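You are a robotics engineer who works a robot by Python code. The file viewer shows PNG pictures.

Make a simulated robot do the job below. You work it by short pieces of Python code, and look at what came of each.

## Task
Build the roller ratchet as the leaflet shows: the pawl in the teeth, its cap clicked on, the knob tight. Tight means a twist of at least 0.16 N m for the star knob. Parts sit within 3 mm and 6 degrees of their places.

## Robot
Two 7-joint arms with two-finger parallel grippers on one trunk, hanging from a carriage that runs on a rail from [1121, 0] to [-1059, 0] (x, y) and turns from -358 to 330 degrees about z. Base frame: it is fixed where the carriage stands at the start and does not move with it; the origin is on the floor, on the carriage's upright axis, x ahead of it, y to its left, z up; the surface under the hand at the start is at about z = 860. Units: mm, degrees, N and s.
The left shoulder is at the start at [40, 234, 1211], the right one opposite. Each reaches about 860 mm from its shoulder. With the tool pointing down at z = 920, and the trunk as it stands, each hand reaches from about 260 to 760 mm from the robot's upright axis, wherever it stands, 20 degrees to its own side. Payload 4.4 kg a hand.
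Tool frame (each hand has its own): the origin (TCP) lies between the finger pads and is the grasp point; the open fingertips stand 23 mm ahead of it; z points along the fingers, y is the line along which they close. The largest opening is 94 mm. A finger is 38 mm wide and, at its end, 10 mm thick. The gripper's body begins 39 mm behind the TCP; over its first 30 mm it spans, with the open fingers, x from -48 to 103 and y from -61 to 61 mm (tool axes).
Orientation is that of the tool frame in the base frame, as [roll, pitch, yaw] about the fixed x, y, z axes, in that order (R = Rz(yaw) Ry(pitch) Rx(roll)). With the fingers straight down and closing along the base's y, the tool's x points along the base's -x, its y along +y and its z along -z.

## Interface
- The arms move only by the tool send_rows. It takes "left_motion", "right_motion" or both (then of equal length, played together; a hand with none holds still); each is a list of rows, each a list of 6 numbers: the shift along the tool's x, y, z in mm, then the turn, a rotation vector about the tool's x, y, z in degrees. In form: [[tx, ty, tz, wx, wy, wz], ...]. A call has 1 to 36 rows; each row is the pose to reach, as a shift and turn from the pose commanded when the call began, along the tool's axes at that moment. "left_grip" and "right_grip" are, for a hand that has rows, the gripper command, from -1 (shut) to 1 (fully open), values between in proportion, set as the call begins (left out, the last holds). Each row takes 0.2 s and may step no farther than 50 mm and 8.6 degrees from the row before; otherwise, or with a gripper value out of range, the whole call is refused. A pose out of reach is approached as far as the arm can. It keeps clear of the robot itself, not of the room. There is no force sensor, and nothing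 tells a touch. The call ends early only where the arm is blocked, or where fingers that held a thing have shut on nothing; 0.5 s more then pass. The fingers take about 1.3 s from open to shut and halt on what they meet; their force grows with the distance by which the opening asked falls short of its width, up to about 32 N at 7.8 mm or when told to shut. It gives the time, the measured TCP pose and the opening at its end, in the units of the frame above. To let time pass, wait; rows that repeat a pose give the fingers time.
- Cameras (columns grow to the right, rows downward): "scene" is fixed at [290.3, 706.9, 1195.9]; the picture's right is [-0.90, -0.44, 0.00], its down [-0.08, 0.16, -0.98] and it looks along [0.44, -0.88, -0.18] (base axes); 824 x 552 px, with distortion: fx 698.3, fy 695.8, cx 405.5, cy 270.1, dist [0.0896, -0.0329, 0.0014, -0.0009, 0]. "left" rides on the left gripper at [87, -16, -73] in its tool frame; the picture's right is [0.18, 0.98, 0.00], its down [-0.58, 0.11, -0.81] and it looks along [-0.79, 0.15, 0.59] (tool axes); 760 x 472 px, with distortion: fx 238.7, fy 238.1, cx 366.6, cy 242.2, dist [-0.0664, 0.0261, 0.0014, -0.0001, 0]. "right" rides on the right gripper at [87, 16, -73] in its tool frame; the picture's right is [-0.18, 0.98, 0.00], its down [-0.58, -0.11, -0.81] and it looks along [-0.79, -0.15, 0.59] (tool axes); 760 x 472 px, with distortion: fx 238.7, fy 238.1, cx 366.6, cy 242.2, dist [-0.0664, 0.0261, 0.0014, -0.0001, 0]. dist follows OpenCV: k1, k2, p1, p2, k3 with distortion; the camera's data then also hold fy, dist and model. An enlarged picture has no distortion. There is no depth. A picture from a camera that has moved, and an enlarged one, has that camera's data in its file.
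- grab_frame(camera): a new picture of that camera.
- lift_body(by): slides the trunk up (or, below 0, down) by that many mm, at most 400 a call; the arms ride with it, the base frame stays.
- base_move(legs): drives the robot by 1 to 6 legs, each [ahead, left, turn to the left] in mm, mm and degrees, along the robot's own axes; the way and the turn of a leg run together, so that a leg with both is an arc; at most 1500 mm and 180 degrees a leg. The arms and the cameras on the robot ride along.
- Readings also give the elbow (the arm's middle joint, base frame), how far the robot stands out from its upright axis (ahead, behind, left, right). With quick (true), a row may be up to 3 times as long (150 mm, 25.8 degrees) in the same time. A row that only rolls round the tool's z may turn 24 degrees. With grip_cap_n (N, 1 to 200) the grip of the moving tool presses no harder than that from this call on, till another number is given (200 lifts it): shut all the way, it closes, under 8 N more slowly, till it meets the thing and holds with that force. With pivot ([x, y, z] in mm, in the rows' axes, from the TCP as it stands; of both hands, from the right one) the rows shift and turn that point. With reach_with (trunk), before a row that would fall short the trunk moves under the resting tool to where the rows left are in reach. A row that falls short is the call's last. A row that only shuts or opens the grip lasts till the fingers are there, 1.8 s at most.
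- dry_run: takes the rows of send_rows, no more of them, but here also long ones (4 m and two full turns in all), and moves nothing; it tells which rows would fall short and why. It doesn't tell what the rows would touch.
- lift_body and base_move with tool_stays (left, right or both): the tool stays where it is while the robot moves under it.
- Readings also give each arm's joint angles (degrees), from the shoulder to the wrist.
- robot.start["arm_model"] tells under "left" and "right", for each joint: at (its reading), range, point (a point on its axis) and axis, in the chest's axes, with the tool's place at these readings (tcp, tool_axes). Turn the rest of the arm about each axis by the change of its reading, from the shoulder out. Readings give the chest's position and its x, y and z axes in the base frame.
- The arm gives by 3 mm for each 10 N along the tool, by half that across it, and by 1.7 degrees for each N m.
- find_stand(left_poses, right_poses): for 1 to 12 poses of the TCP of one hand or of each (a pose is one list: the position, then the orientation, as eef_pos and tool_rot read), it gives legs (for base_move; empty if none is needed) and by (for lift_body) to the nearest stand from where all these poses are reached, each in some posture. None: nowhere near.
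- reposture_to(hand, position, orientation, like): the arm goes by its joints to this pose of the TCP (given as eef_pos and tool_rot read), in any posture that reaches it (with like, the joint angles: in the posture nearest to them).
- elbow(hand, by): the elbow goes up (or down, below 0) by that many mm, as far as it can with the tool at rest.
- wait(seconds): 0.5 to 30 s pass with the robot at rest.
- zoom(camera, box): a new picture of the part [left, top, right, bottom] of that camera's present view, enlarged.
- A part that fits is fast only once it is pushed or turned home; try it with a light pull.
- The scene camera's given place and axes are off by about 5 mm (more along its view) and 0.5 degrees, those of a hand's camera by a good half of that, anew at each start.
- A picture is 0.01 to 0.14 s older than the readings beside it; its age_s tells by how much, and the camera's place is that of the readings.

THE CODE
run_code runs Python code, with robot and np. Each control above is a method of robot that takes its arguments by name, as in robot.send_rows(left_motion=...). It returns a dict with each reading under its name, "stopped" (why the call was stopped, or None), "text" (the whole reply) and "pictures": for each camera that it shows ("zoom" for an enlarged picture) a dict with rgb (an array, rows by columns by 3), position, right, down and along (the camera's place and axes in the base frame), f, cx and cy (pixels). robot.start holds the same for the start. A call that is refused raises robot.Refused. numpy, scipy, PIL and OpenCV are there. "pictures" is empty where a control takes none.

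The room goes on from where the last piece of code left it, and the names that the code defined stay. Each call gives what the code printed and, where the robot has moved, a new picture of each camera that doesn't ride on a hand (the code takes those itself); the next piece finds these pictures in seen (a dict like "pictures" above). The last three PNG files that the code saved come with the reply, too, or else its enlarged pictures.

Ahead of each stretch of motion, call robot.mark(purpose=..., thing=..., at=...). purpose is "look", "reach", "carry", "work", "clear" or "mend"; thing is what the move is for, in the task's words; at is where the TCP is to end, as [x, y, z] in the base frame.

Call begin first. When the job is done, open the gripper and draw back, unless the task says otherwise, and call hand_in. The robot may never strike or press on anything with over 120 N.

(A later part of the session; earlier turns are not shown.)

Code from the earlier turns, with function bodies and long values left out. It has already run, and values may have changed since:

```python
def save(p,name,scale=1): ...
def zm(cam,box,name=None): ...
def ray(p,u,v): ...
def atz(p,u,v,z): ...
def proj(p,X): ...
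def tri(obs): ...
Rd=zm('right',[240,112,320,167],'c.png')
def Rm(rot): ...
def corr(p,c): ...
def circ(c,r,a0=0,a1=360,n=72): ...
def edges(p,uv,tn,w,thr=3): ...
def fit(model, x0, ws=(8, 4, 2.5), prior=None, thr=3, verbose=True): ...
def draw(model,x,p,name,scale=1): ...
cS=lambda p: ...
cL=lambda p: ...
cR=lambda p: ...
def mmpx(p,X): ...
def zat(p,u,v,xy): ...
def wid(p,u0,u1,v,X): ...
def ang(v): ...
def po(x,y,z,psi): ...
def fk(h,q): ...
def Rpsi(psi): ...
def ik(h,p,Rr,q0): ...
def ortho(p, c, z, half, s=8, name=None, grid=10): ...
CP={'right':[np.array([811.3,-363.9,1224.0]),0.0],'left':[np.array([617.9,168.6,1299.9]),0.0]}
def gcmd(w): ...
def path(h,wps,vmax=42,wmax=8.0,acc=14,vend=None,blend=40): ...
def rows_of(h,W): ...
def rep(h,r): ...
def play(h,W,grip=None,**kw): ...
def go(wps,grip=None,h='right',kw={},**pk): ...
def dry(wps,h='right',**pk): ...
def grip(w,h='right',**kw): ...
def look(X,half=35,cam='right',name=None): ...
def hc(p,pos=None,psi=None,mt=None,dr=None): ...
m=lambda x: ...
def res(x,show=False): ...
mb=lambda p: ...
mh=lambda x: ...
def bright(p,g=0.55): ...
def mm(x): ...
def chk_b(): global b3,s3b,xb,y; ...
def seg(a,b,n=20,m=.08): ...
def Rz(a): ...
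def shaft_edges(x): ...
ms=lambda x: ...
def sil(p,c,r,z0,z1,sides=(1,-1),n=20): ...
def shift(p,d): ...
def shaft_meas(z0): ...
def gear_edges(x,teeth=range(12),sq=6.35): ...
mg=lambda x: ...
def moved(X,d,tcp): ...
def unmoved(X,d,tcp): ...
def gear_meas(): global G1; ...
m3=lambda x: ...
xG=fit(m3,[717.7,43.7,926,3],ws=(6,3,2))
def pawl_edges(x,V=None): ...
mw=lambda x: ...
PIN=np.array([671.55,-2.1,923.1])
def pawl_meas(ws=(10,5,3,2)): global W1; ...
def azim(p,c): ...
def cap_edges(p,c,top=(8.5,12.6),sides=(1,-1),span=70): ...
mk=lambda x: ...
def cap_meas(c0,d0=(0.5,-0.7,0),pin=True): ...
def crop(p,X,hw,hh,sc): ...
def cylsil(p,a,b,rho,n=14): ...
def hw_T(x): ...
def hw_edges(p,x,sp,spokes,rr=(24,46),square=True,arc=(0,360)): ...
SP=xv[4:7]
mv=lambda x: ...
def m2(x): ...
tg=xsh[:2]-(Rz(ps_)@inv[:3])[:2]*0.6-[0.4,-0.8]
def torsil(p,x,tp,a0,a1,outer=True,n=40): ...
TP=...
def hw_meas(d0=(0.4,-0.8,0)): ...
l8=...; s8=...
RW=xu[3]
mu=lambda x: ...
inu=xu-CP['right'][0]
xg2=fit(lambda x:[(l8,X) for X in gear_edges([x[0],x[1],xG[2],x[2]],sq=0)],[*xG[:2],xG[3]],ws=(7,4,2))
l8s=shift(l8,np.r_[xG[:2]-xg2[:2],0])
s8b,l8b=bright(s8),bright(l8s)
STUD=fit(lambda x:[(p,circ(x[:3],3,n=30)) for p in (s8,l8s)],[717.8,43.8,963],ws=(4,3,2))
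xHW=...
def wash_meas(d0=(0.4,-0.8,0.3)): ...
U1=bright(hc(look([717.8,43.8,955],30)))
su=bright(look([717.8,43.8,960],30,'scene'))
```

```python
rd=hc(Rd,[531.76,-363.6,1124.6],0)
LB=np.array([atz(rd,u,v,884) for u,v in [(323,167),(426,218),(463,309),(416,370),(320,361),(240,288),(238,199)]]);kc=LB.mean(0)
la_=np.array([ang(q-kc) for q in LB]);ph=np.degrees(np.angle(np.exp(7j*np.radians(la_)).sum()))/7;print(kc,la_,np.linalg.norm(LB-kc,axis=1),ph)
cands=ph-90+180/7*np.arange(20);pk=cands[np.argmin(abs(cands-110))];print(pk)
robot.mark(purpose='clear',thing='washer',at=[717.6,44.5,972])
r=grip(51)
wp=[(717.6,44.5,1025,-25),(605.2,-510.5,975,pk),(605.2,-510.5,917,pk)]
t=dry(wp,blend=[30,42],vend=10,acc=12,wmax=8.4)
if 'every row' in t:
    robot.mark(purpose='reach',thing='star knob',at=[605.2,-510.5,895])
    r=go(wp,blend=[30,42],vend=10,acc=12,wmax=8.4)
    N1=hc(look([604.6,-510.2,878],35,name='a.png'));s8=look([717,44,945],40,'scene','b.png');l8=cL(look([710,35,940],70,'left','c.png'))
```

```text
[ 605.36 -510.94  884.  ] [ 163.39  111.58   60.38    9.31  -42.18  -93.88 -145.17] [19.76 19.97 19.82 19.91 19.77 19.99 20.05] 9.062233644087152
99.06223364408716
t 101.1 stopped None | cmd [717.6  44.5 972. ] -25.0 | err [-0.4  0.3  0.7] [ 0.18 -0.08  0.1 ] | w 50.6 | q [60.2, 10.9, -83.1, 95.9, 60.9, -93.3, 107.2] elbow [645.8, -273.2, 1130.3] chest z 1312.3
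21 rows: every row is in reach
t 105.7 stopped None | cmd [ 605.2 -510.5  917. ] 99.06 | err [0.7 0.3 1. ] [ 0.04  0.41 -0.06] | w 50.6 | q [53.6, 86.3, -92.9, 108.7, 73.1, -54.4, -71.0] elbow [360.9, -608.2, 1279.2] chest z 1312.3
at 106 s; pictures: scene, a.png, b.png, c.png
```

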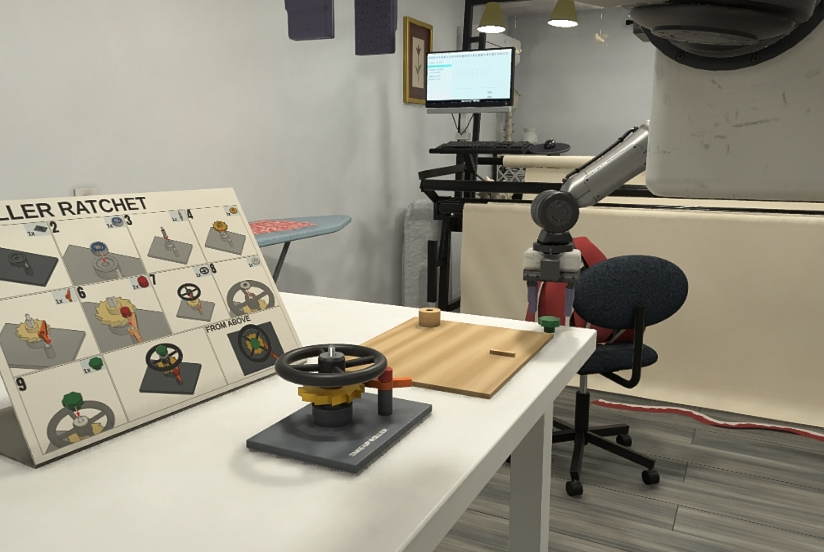

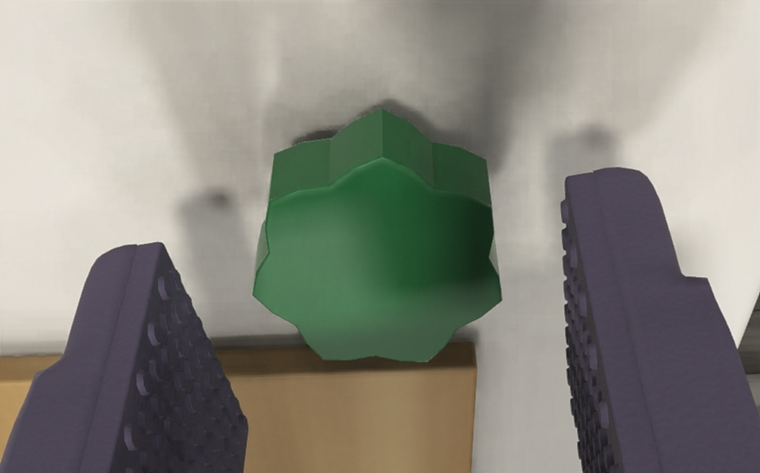

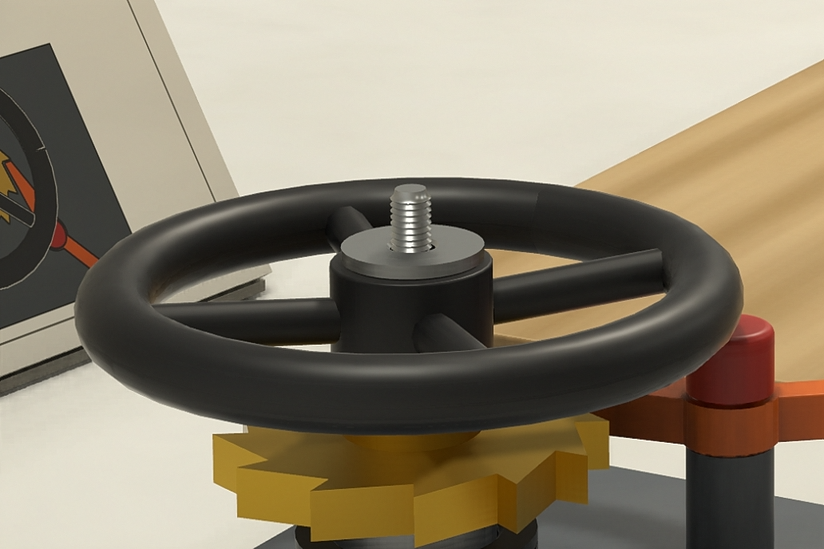

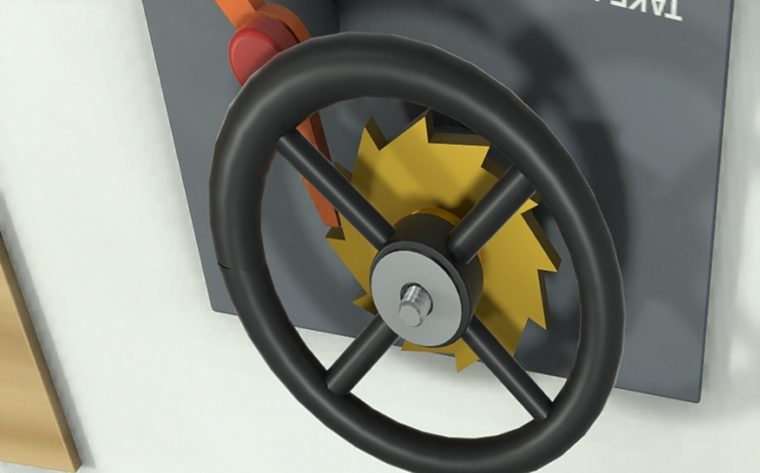

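```python
def knob_pts(kp):
    a=np.radians(np.arange(29)*360/28);rr=np.array([kp[0],kp[1],kp[2],kp[1]]*8)[:29];return np.stack([rr*np.cos(a),rr*np.sin(a),0*a],1)
def knob_edges(p,x,kp,vis=lambda a:True,low=50):
    T=hw_T(x);V=knob_pts(kp);a0=azim(p,x)-x[3];L=[]
    for i in range(28):
        rel=((i+.5)*360/28-a0+180)%360-180
        if vis(rel): L.append((p,T(seg(V[i],V[i+1],4,.2))))
        if abs(rel)<low and vis(rel): L.append((p,T(seg(V[i],V[i+1],4,.2)-[0,0,kp[3]])))
    return L
c=np.mean([atz(N1,u,v,884) for u,v in [(383,158),(491,206),(501,298),(429,361),(322,359),(253,293),(269,203)]],0);print(c)
mn=lambda x:knob_edges(N1,x[:4],[20,*x[4:]])
xn=fit(mn,[*c,9,18.8,17.2,11],ws=(6,4,2),thr=2);draw(mn,xn,N1,'a.png');KP=[20,*xn[4:]]
assert abs(xn[2]-884)<1.5
pk=xn[3]+90;tg=xn[:2]+1.0*np.array([np.cos(np.radians(xn[3])),np.sin(np.radians(xn[3]))])
r=go([(*tg,894.5,pk)],acc=8);r=grip(0)
N1=bright(hc(look([604.6,-510.2,878],32)));mn=lambda x:knob_edges(N1,x,KP)
xn=fit(mn,xn[:4],ws=(10,6,4,2),thr=2);draw(mn,xn,N1,'b.png');inn=np.r_[Rz(-pk)@(xn[:3]-CP['right'][0]),xn[3]-pk];print(inn)
```

```text
[ 606.01 -510.23  884.  ]
Traceback (most recent call last):
  File "code63", line 13, in <module>
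    xn=fit(mn,[*c,9,18.8,17.2,11],ws=(6,4,2),thr=2);draw(mn,xn,N1,'a.png');KP=[20,*xn[4:]]
  File "code10", line 29, in fit
    s=least_squares(r,x,loss='cauchy',f_scale=max(0.6,w/5));x=s.x
ValueError: could not broadcast input array from shape (140,) into shape (144,)
at 106 s; pictures: none, as the robot has not moved
```

```python
def knob_edges(p,x,kp,a0,vis=lambda a:True,low=50):
    T=hw_T(x);V=knob_pts(kp);L=[]
    for i in range(28):
        rel=((i+.5)*360/28-a0+180)%360-180
        if vis(rel): L.append((p,T(seg(V[i],V[i+1],4,.2))))
        if abs(rel)<low and vis(rel): L.append((p,T(seg(V[i],V[i+1],4,.2)-[0,0,kp[3]])))
    return L
A0K=azim(N1,c)-9
mn=lambda x:knob_edges(N1,x[:4],[20,*x[4:]],A0K)
xn=fit(mn,[*c,9,18.8,17.2,11],ws=(6,4,2),thr=2);draw(mn,xn,N1,'a.png');KP=[20,*xn[4:]]
assert abs(xn[2]-884)<1.5 and abs(xn[3]-9)<2
pk=xn[3]+90;tg=xn[:2]+1.0*np.array([np.cos(np.radians(xn[3])),np.sin(np.radians(xn[3]))])
r=go([(*tg,894.5,pk)],acc=8);r=grip(0)
N1=bright(hc(look([604.6,-510.2,878],32)));mn=lambda x:knob_edges(N1,x,KP,A0K)
xn=fit(mn,xn[:4],ws=(10,6,4,2),thr=2);draw(mn,xn,N1,'b.png');inn=np.r_[Rz(-pk)@(xn[:3]-CP['right'][0]),xn[3]-pk];print(inn)
```

```text
fit [ 606.09 -509.78  883.53    9.4    18.38   16.79   11.62] n 144 med 0.22
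t 106.8 stopped None | cmd [ 607.08 -509.62  894.5 ] 99.4 | err [-0.38  0.02  1.1 ] [0.15 0.33 0.1 ] | w 50.6 | q [51.8, 83.8, -93.7, 106.0, 72.0, -51.9, -71.1] elbow [374.9, -601.7, 1266.1] chest z 1312.3
t 107.8 stopped None | cmd [ 607.08 -509.62  894.5 ] 99.4 | err [-0.58 -0.18  1.2 ] [0.05 0.31 0.1 ] | w 36.4 | q [51.8, 83.9, -93.7, 106.0, 72.0, -51.9, -71.1] elbow [372.9, -603.8, 1264.8] chest z 1312.3
fit [ 607.03 -509.63  883.49    8.56] n 143 med 0.54
[ -0.     0.05 -11.01 -90.84]
at 108 s; pictures: scene, a.png, b.png
```

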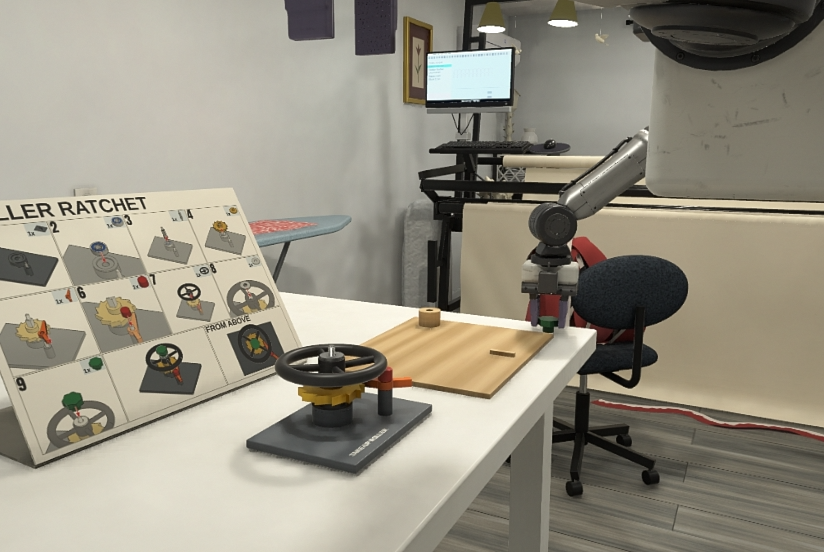

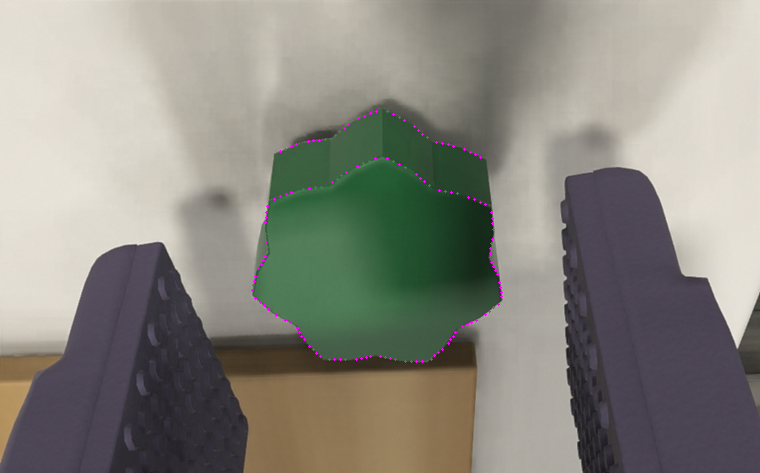

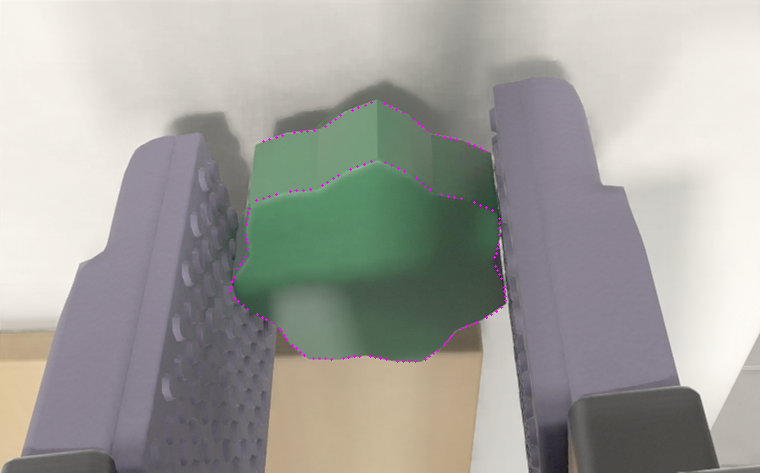

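```python
wp=[(607.08,-509.62,975,pk),(717.6,44.4,1040,240),(717.6,44.4,1002,240)]
t=dry(wp,blend=[50,26],vend=8,acc=12,wmax=8.4)
if 'every row' in t:
    robot.mark(purpose='carry',thing='star knob',at=[717.6,44.4,992])
    r=go(wp,blend=[50,26],vend=8,acc=12,wmax=8.4)
    N1=bright(hc(look([717.8,43.8,965],40)));save(N1,'a.png');sn=bright(look([717.8,43.8,965],30,'scene'));save(sn,'b.png')
```

```text
23 rows: every row is in reach
t 112.8 stopped None | cmd [ 717.6   44.4 1002. ] 240.0 | err [-1.3 -0.4  0.1] [0.24 0.21 0.  ] | w 36.4 | q [75.2, 11.2, -96.7, 98.0, 74.3, -82.6, -151.3] elbow [680.2, -278.2, 1210.0] chest z 1312.5
at 113 s; pictures: scene, a.png, b.png
```

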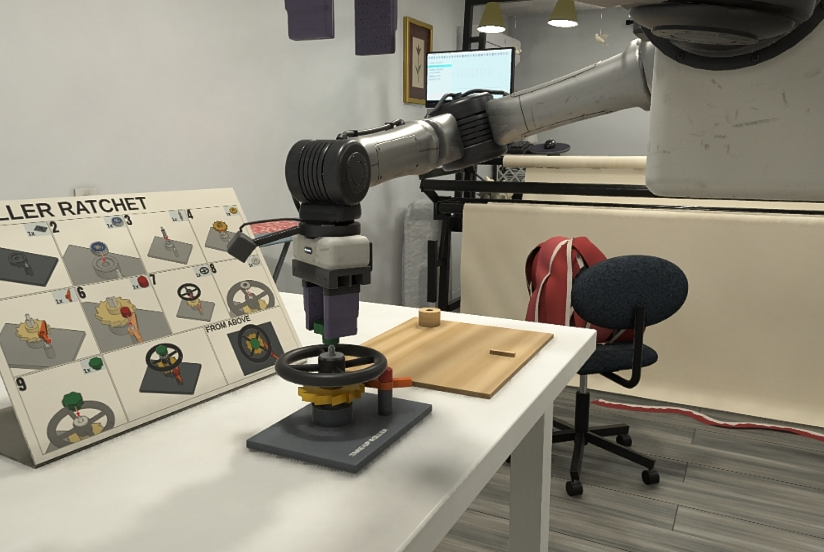

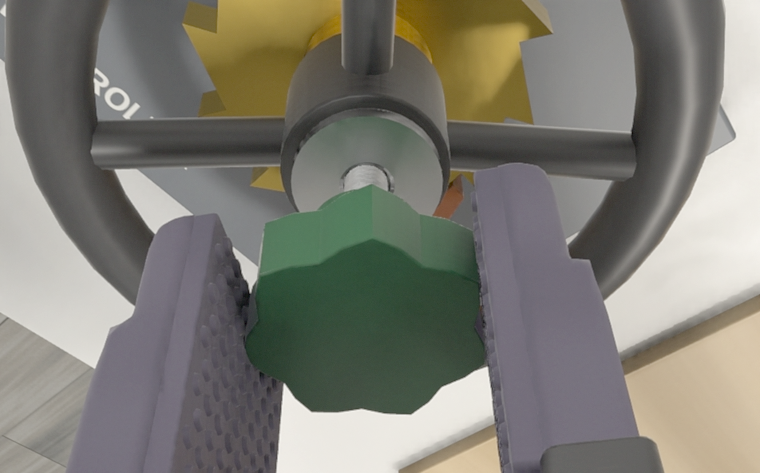

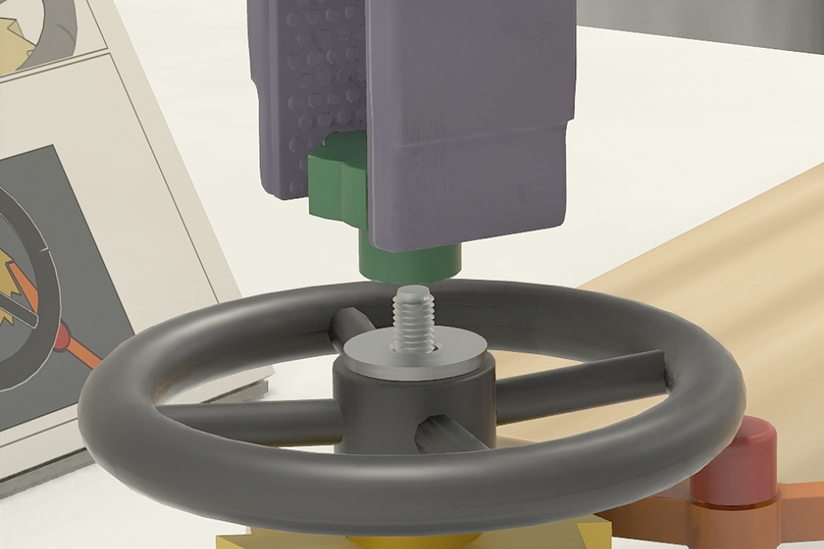

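```python
def knob_meas(d0=(0.3,-0.8,0.2),hwyaw=None,names=('a.png','b.png')):
    tcp,psi=CP['right'];c=tcp+Rz(psi)@inn[:3]+d0
    N=bright(hc(look([717.8,43.8,c[2]-24],40)));s=bright(look([717.8,43.8,960],30,'scene'));a=azim(N,c);asn=azim(s,c)
    hy=xHW[3] if hwyaw is None else hwyaw
    sp=[k for k in (45,135,225,315) if abs((k+hy-a+180)%360-180)<100]
    vis=lambda r:abs(r)<65 or abs(r)>125
    def m(x):
        xh=np.r_[xHW[:3]-x[4:7],x[7]];w=np.r_[x[:3]-x[4:7],x[3]];b=x[:3]-[0,0,24]
        return hw_edges(N,xh,SP,sp,rr=(28,46),square=False,arc=(a-80,a+80))+torsil(N,xh,TP,-100,100,False)+knob_edges(N,w,KP,A0K,vis)+sil(s,b,10,b[2]+.5,b[2]+4,n=8)+[(s,circ(b,10,asn-85,asn+85,40))]
    x=fit(m,[*c,psi+inn[3],*d0,hy],ws=(8,5,3,2),thr=1.5);draw(m,x,N,names[0],1.2);draw(m,x,s,names[1])
    print('knob bottom',x[:3]-[0,0,24],'off',x[:2]-STUD[:2],'in hand',Rz(-psi)@(x[:3]-x[4:7]-tcp),round(x[3]-psi,2),'wheel yaw',round(x[7],2));return x
xx=knob_meas()
```

```text
fit [718.41  43.89 991.05 150.26   0.27  -1.03  -0.69   2.86] n 276 med 0.64
knob bottom [718.41  43.89 967.05] off [0.45 0.4 ] in hand [ -0.71   0.21 -10.25] -89.74 wheel yaw 2.86
at 113 s; pictures: a.png, b.png
```

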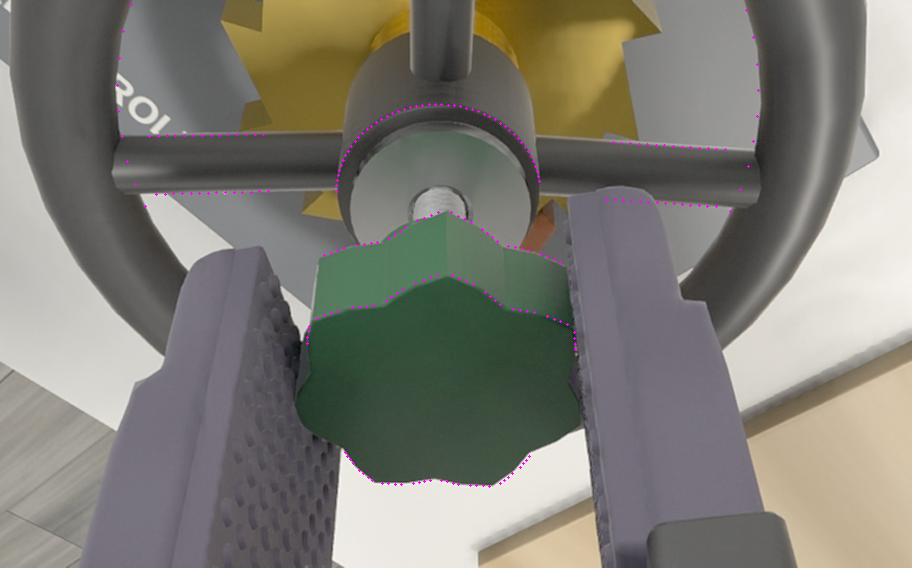

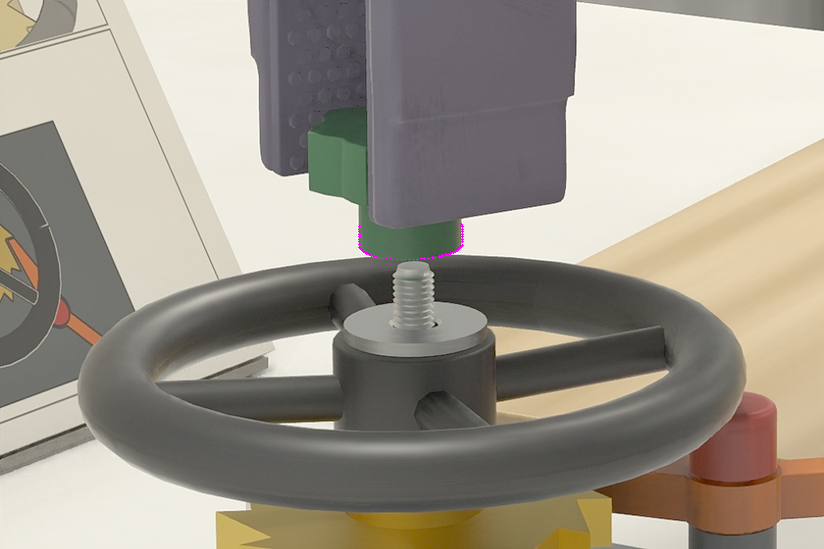

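```python
def boss_z(z0,w=(14,6,3,2)):
    s=look([717.8,43.8,960],30,'scene');g=s['rgb'].astype(float);gr=np.clip((g[...,1]-(g[...,0]+g[...,2])/2)*8,0,255).astype(np.uint8)
    q=dict(s);q['rgb']=np.dstack([gr]*3);a=azim(s,STUD)
    return fit(lambda x:[(q,circ([*STUD[:2],x[0]],10,a-60,a+60,40))],[z0],ws=w,verbose=False)[0],s
KX=(717.3,44.15)
r=play('right',[(*KX,z,240) for z in (1000.3,998,996,994.5)])
z=994.5
while True:
    zb,s=boss_z(z-35+1);print('bottom',round(zb,2),'lag',round(zb-(z-35),2))
    if zb-(z-35)>0.9 or z<987: break
    z-=2.6;r=play('right',[(*KX,z,240)])
save(bright(s),'a.png');N1=bright(hc(look([717.8,43.8,960],40)));save(N1,'b.png')
```

```text
t 113.9 stopped None | cmd [717.3   44.15 994.5 ] 240.0 | err [-0.8   0.45  0.7 ] [ 0.24  0.21 -0.1 ] | w 36.4 | q [74.6, 11.2, -97.1, 97.6, 73.7, -82.1, -151.4] elbow [677.6, -276.5, 1209.1] chest z 1312.5
bottom 960.23 lag 0.73
t 114.5 stopped None | cmd [717.3   44.15 991.9 ] 240.0 | err [-1.2   0.85  0.8 ] [ 0.24  0.21 -0.1 ] | w 36.4 | q [74.4, 11.1, -97.3, 97.4, 73.4, -81.9, -151.5] elbow [678.6, -276.4, 1206.8] chest z 1312.5
bottom 957.19 lag 0.29
t 114.9 stopped None | cmd [717.3   44.15 989.3 ] 240.0 | err [-1.1   0.95  3.4 ] [ 0.15  0.26 -0.1 ] | w 36.4 | q [74.4, 11.0, -97.3, 97.3, 73.5, -82.0, -151.5] elbow [678.6, -276.4, 1206.8] chest z 1312.7
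bottom 957.13 lag 2.83
at 115 s; pictures: scene, a.png, b.png
```

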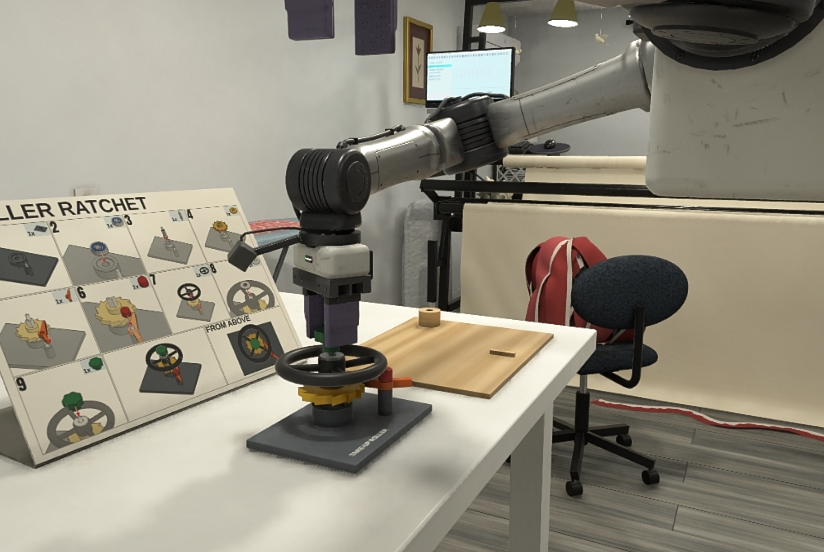

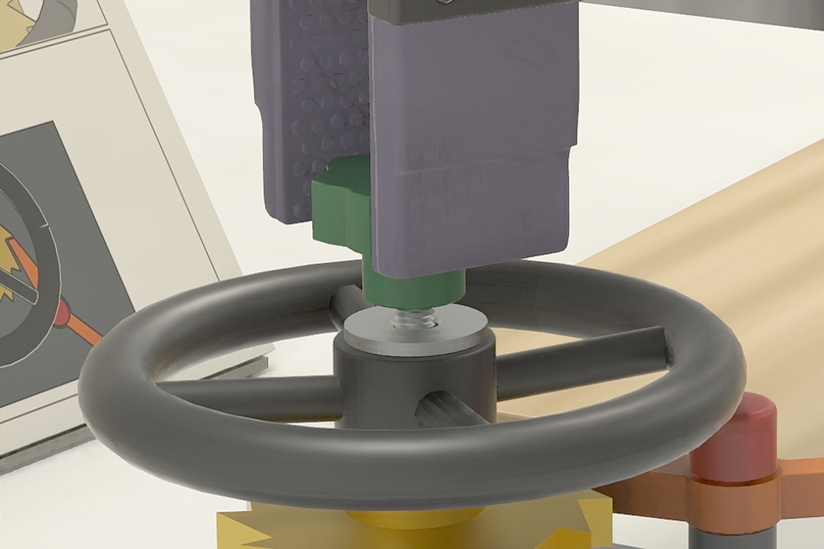

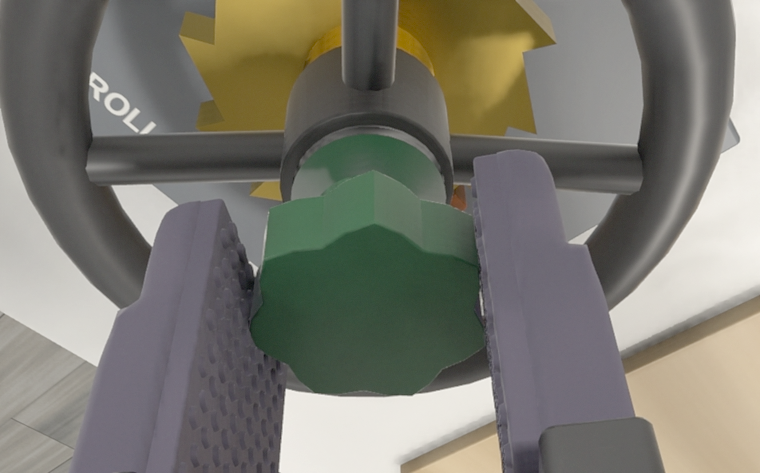

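```python
robot.mark(purpose='work',thing='star knob',at=[*KX,986])
sref=look([700,30,900],60,'scene')
def state(z0,name='a.png'):
    zb,s=boss_z(z0)
    s2=look([700,30,915],45,'scene')
    V=lambda x:[xG[:3]+seg((39*np.cos(a),39*np.sin(a),-12),(39*np.cos(a),39*np.sin(a),-22),8,.15)@Rz(x[0]).T+[.9*x[1],.44*x[1],0] for a in np.radians(30*np.arange(1,8))]
    g=fit(lambda x:[(s2,X) for X in V(x)],[state.g,0],ws=(14,6,3,2),verbose=False);state.g=g[0]
    ps=fit(lambda x:sil(bright(s2),[PIN[0]+.9*x[0],PIN[1]+.44*x[0]],9,880,900),[0],ws=(8,3,2),verbose=False)[0]
    print('knob bottom',round(zb,2),'gear yaw',g,'post shift',round(ps,2));save(bright(look([700,30,930],50,'scene')),name);return zb
state.g=2.0
r=play('right',[(*KX,989.3,240-a) for a in (6,18,34,52,70,88,104,115,120)])
zb=state(956.5);N1=bright(hc(look([717.8,43.8,950],60)));save(N1,'b.png')
```

```text
t 117.1 stopped None | cmd [717.3   44.15 989.3 ] 120.0 | err [-0.9   1.35  3.  ] [0.16 0.32 0.2 ] | w 36.4 | q [63.5, 11.2, -84.2, 97.3, 64.6, -93.2, -36.1] elbow [655.5, -277.5, 1149.2] chest z 1311.2
knob bottom 956.75 gear yaw [-0.49  0.51] post shift -0.09
at 117 s; pictures: scene, a.png, b.png
```

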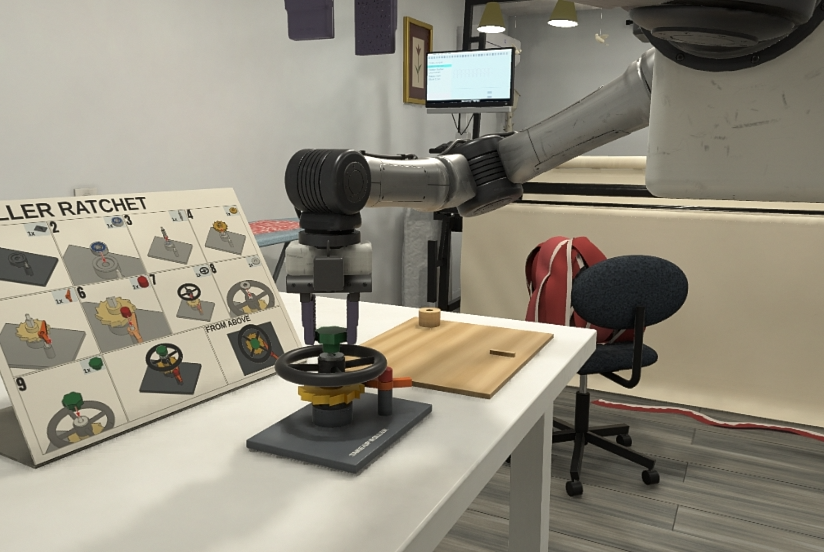

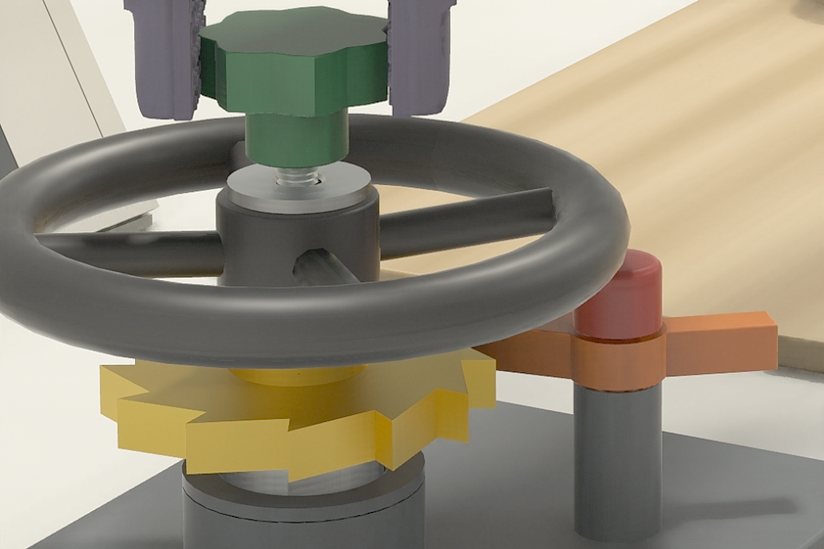

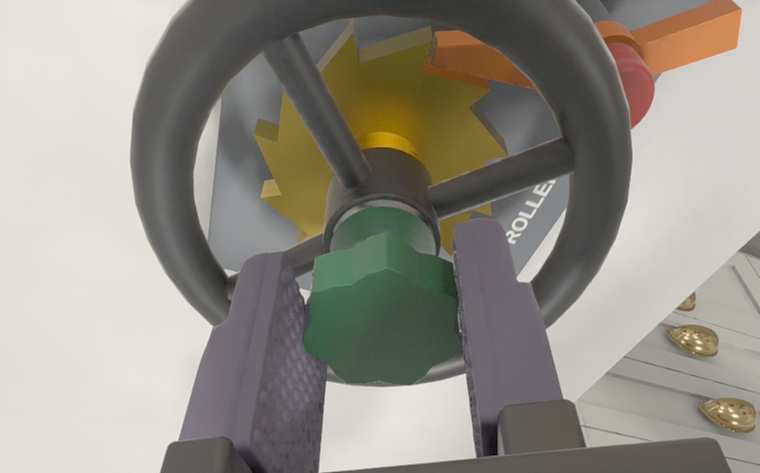

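```python
Pz=bright(hc(look([716,9,912],22)));save(Pz,'c.png')
def roll(psi1,z1=None,vmax=22,acc=9,grip=None):
    p,a=CP['right'];S=abs(psi1-a);n=1;z1=p[2] if z1 is None else z1
    while True:
        k=np.arange(n);v=np.minimum(vmax,np.minimum((k+.7)*acc,(n-k-.3)*acc))
        if v.sum()>=S: break
        n+=1
    u=np.cumsum(v)/v.sum()
    return play('right',[(p[0],p[1],p[2]+(z1-p[2])*t,a+(psi1-a)*t) for t in u],grip)
try: r=roll(-68.6,990.0)
except robot.Refused as e:
    print('refused',e);r=roll(-68.6)
zb=state(956.1);N1=bright(hc(look([717.8,43.8,950],60)));save(N1,'b.png')
```

```text
t 119.6 stopped None | cmd [717.3   44.15 990.  ] -68.6 | err [-1.    1.05  1.1 ] [ 0.04 -0.09 -0.2 ] | w 36.4 | q [52.3, 8.8, -71.0, 97.3, 53.4, -104.1, 146.2] elbow [620.3, -259.4, 1094.1] chest z 1313.0
knob bottom 956.1 gear yaw [-3.28  0.1 ] post shift -0.0
at 120 s; pictures: scene, c.png, a.png, b.png
```

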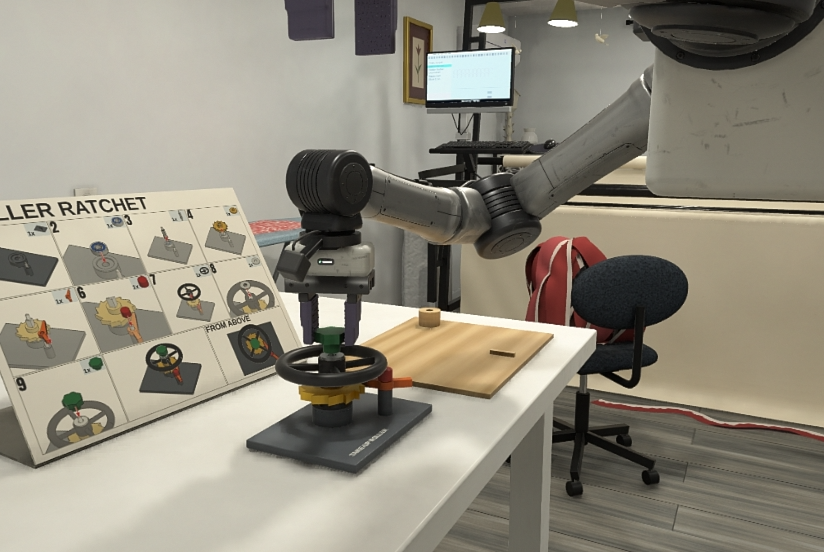

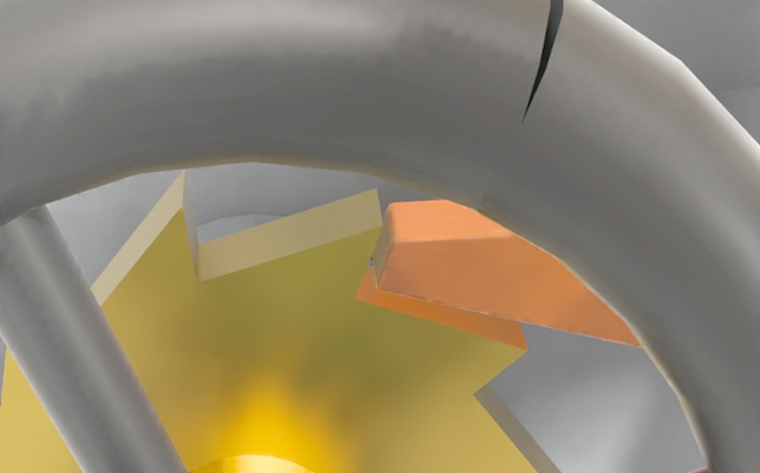

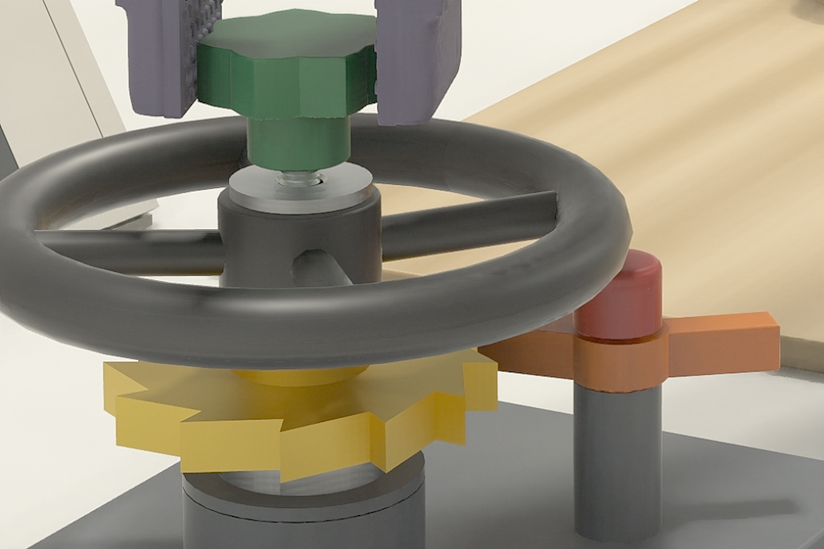

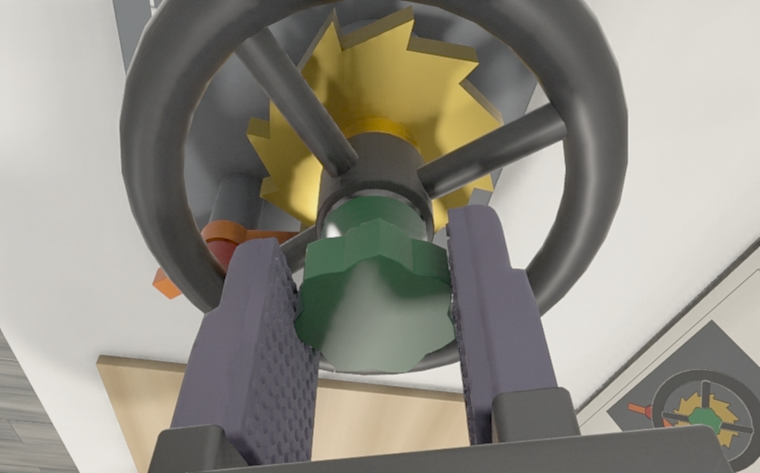

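```python
def regrip(zb,psi=240):
    grip(50);roll(psi,zb+34.6,vmax=23.8,acc=12);return grip(0)
r=regrip(zb)
zb=state(zb);N1=bright(hc(look([717.8,43.8,950],50)));save(N1,'b.png');Pz=bright(hc(look([716,9,912],22)));save(Pz,'c.png')
```

```text
t 120.3 stopped None | cmd [717.3   44.15 990.  ] -68.6 | err [-0.5  -1.15  0.6 ] [-0.   0.  -0.3] | w 50.5 | q [52.2, 8.8, -71.0, 97.2, 53.2, -104.1, 146.2] elbow [625.4, -261.1, 1090.0] chest z 1312.9
t 123.7 stopped None | cmd [717.3   44.15 990.7 ] 240.0 | err [-0.6   0.85  0.2 ] [ 0.04 -0.14  0.3 ] | w 50.5 | q [80.6, 9.8, -105.0, 97.5, 78.1, -74.9, -149.8] elbow [689.1, -268.5, 1242.0] chest z 1312.8
t 124.7 stopped None | cmd [717.3   44.15 990.7 ] 240.0 | err [-0.2   0.75  0.5 ] [ 0.04 -0.14  0.2 ] | w 36.6 | q [80.6, 9.8, -105.0, 97.5, 78.1, -74.9, -149.8] elbow [687.5, -268.9, 1242.9] chest z 1312.8
knob bottom 956.07 gear yaw [-2.98  0.11] post shift -0.02
at 125 s; pictures: scene, a.png, b.png, c.png
```

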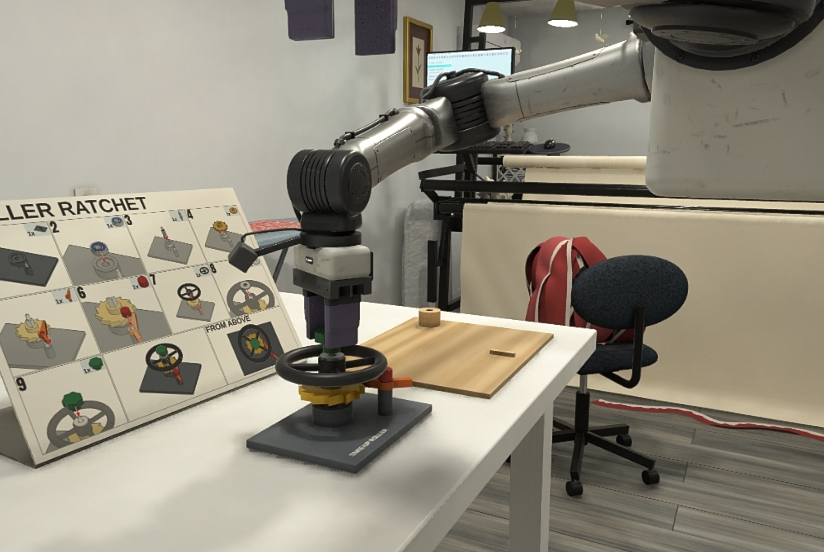

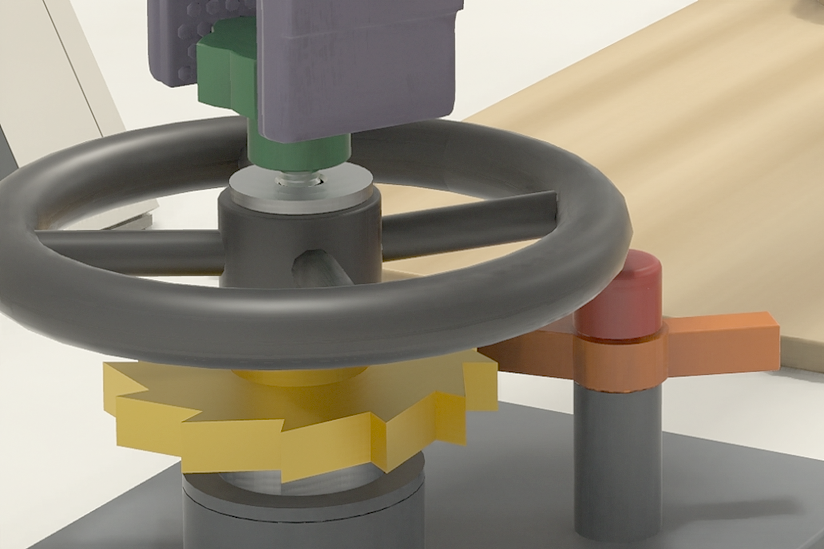

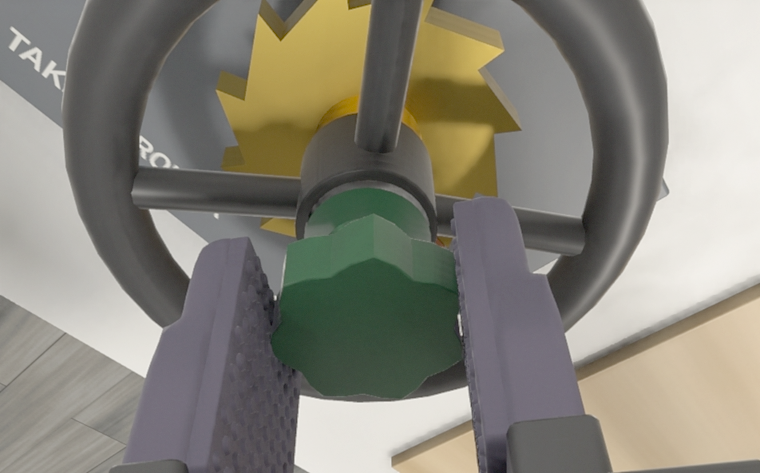

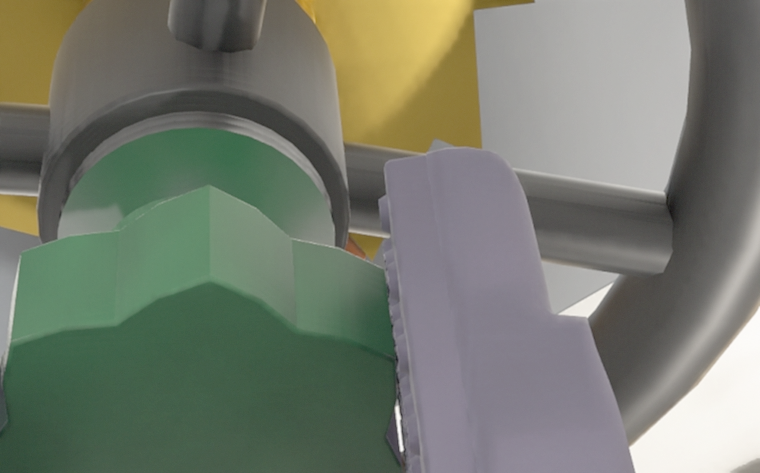

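```python
r=roll(110,989.8)
Pz=bright(hc(look([716,9,912],22)));save(Pz,'c.png');zb=state(zb-.45)
assert abs(state.g+3.2)<1.5
r=roll(-68.6,989.1);zb=state(zb-.6)
```

```text
t 126.7 stopped None | cmd [717.3   44.15 989.8 ] 110.0 | err [-1.4   1.25  1.  ] [-0.13  0.06 -0.  ] | w 36.6 | q [71.7, 11.1, -94.3, 97.2, 71.1, -84.8, -22.4] elbow [671.4, -276.8, 1192.2] chest z 1312.5
knob bottom 955.68 gear yaw [-3.56  0.23] post shift -0.09
t 129.2 stopped None | cmd [717.3   44.15 989.1 ] -68.6 | err [ 0.3   1.45 -0.1 ] [ 0.32  0.02 -0.3 ] | w 36.6 | q [52.4, 8.9, -71.3, 97.2, 53.6, -103.7, 146.2] elbow [622.7, -263.7, 1091.0] chest z 1313.1
knob bottom 955.05 gear yaw [-3.51  0.15] post shift -0.01
at 129 s; pictures: scene, c.png, a.png
```

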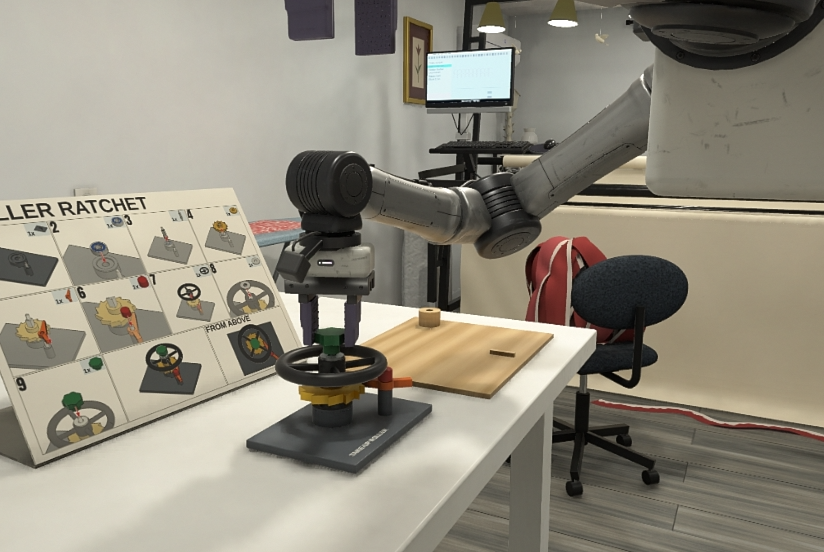

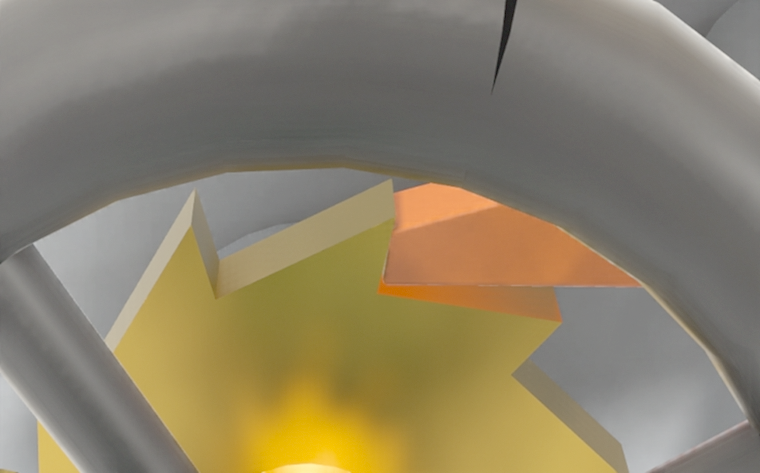

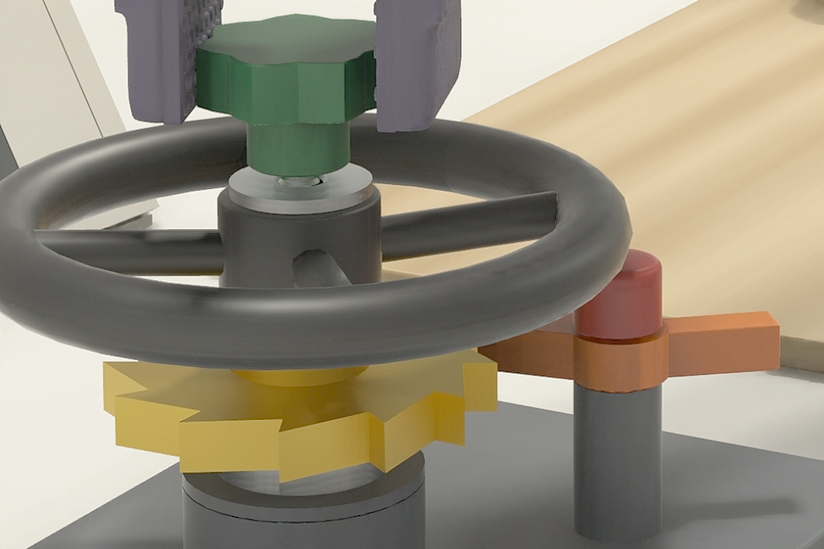

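```python
for i in range(3):
    z0=zb;r=regrip(zb);r=roll(-68.6,zb+34.6-1.07-0.5);zb=state(zb-1.07)
    assert abs(state.g+3.4)<1.2 and abs(z0-zb-1.07)<.3
N1=bright(hc(look([717.8,43.8,950],50)));save(N1,'b.png')
```

```text
t 129.9 stopped None | cmd [717.3   44.15 989.1 ] -68.6 | err [-1.3  -0.05 -0.7 ] [ 0.19  0.07 -0.3 ] | w 50.2 | q [52.3, 8.9, -71.3, 97.1, 53.5, -103.6, 146.3] elbow [622.4, -263.2, 1089.9] chest z 1313.0
t 133.3 stopped None | cmd [717.3   44.15 989.65] 240.0 | err [-0.4  -0.25  0.15] [-0.14 -0.04  0.2 ] | w 50.2 | q [80.6, 9.7, -105.2, 97.2, 78.2, -74.9, -149.8] elbow [689.0, -264.4, 1243.2] chest z 1313.1
t 134.5 stopped None | cmd [717.3   44.15 989.65] 240.0 | err [-0.3  -0.35  0.05] [-0.09  0.05  0.2 ] | w 36.5 | q [80.5, 9.7, -105.2, 97.2, 78.2, -74.9, -149.8] elbow [689.9, -268.8, 1242.2] chest z 1313.1
t 138.3 stopped None | cmd [717.3   44.15 988.08] -68.6 | err [-0.3  -0.15  1.12] [-0.   0.  -0.2] | w 36.5 | q [52.7, 9.0, -71.8, 97.2, 53.8, -103.5, 146.5] elbow [625.8, -264.3, 1092.3] chest z 1311.7
knob bottom 954.07 gear yaw [-3.49 -0.09] post shift -0.01
t 139.0 stopped None | cmd [717.3   44.15 988.08] -68.6 | err [-0.2  -0.15  1.02] [-0.   0.  -0.2] | w 50.3 | q [52.7, 9.0, -71.8, 97.2, 53.8, -103.5, 146.5] elbow [625.8, -264.3, 1092.3] chest z 1311.7
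t 142.5 stopped None | cmd [717.3   44.15 988.67] 240.0 | err [-1.3   1.15  0.13] [ 0.07 -0.27  0.3 ] | w 50.3 | q [80.9, 9.7, -105.5, 97.4, 78.4, -74.5, -149.8] elbow [689.3, -268.2, 1245.7] chest z 1311.7
t 143.5 stopped None | cmd [717.3   44.15 988.67] 240.0 | err [-1.1   0.95  0.33] [-0.01 -0.22  0.1 ] | w 36.8 | q [80.8, 9.7, -105.5, 97.4, 78.3, -74.5, -149.6] elbow [689.3, -268.2, 1245.7] chest z 1311.7
t 147.4 stopped None | cmd [717.3   44.15 987.1 ] -68.6 | err [0.7  0.65 2.  ] [ 0.15  0.17 -0.1 ] | w 36.8 | q [53.1, 9.2, -72.2, 97.1, 54.4, -102.9, 146.5] elbow [625.9, -266.3, 1099.0] chest z 1311.7
knob bottom 953.2 gear yaw [-3.59 -0.03] post shift -0.01
t 148.1 stopped None | cmd [717.3   44.15 987.1 ] -68.6 | err [-0.1  -0.15 -0.1 ] [ 0.15  0.17 -0.3 ] | w 50.2 | q [53.0, 9.2, -72.2, 97.0, 54.3, -102.8, 146.7] elbow [622.0, -266.7, 1094.1] chest z 1311.7
t 151.5 stopped None | cmd [717.3   44.15 987.8 ] 240.0 | err [ 0.6  -0.75  0.7 ] [-0.17  0.1   0.2 ] | w 50.2 | q [80.8, 9.6, -105.6, 97.0, 78.5, -74.4, -149.8] elbow [688.8, -266.7, 1245.9] chest z 1313.0
t 152.4 stopped None | cmd [717.3   44.15 987.8 ] 240.0 | err [ 0.5  -0.55  0.7 ] [-0.17  0.1   0.2 ] | w 36.5 | q [80.8, 9.6, -105.6, 97.0, 78.5, -74.5, -149.8] elbow [688.8, -266.7, 1245.9] chest z 1313.0
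t 156.3 stopped None | cmd [717.3   44.15 986.23] -68.6 | err [1.5  1.45 1.67] [ 0.17 -0.15  0.5 ] | w 36.1 | q [53.8, 9.3, -73.3, 97.0, 54.9, -102.0, 146.6] elbow [629.4, -264.6, 1100.6] chest z 1312.7
knob bottom 954.4 gear yaw [-5.8  -0.28] post shift -0.01
Traceback (most recent call last):
  File "code72", line 4, in <module>
    assert abs(state.g+3.4)<1.2 and abs(z0-zb-1.07)<.3
           ^^^^^^^^^^^^^^^^^^^^^^^^^^^^^^^^^^^^^^^^^^^
AssertionError
at 156 s; pictures: scene, a.png
```

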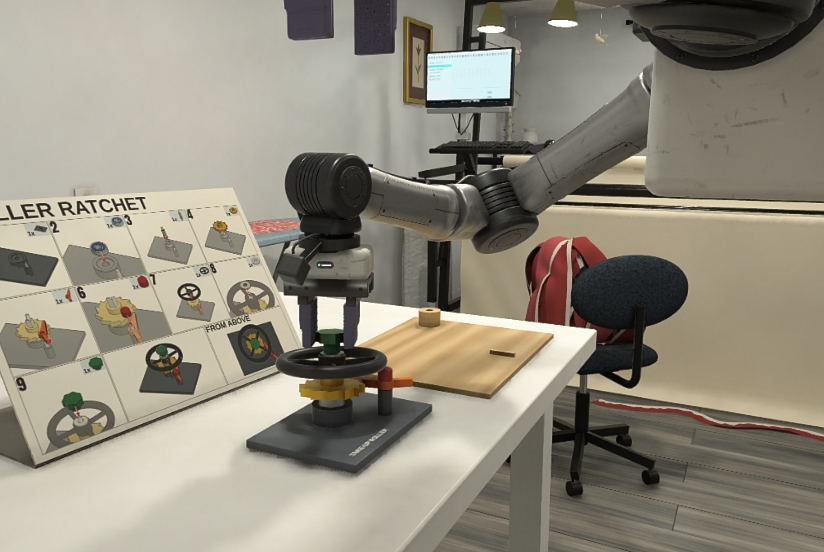

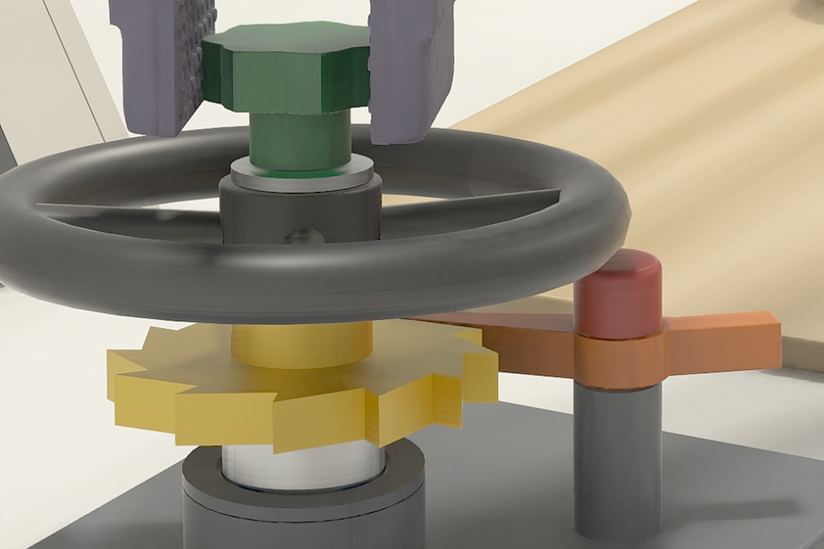

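```python
sA=bright(look([717.7,43.7,915],25,'scene'));save(sA,'a.png',1.5)
N1=bright(hc(look([717.8,43.8,935],55)));save(N1,'b.png',1.5)
lA=bright(cL(look([710,35,920],70,'left')));save(lA,'c.png')
```

```text
at 156 s; pictures: a.png, b.png, c.png
```

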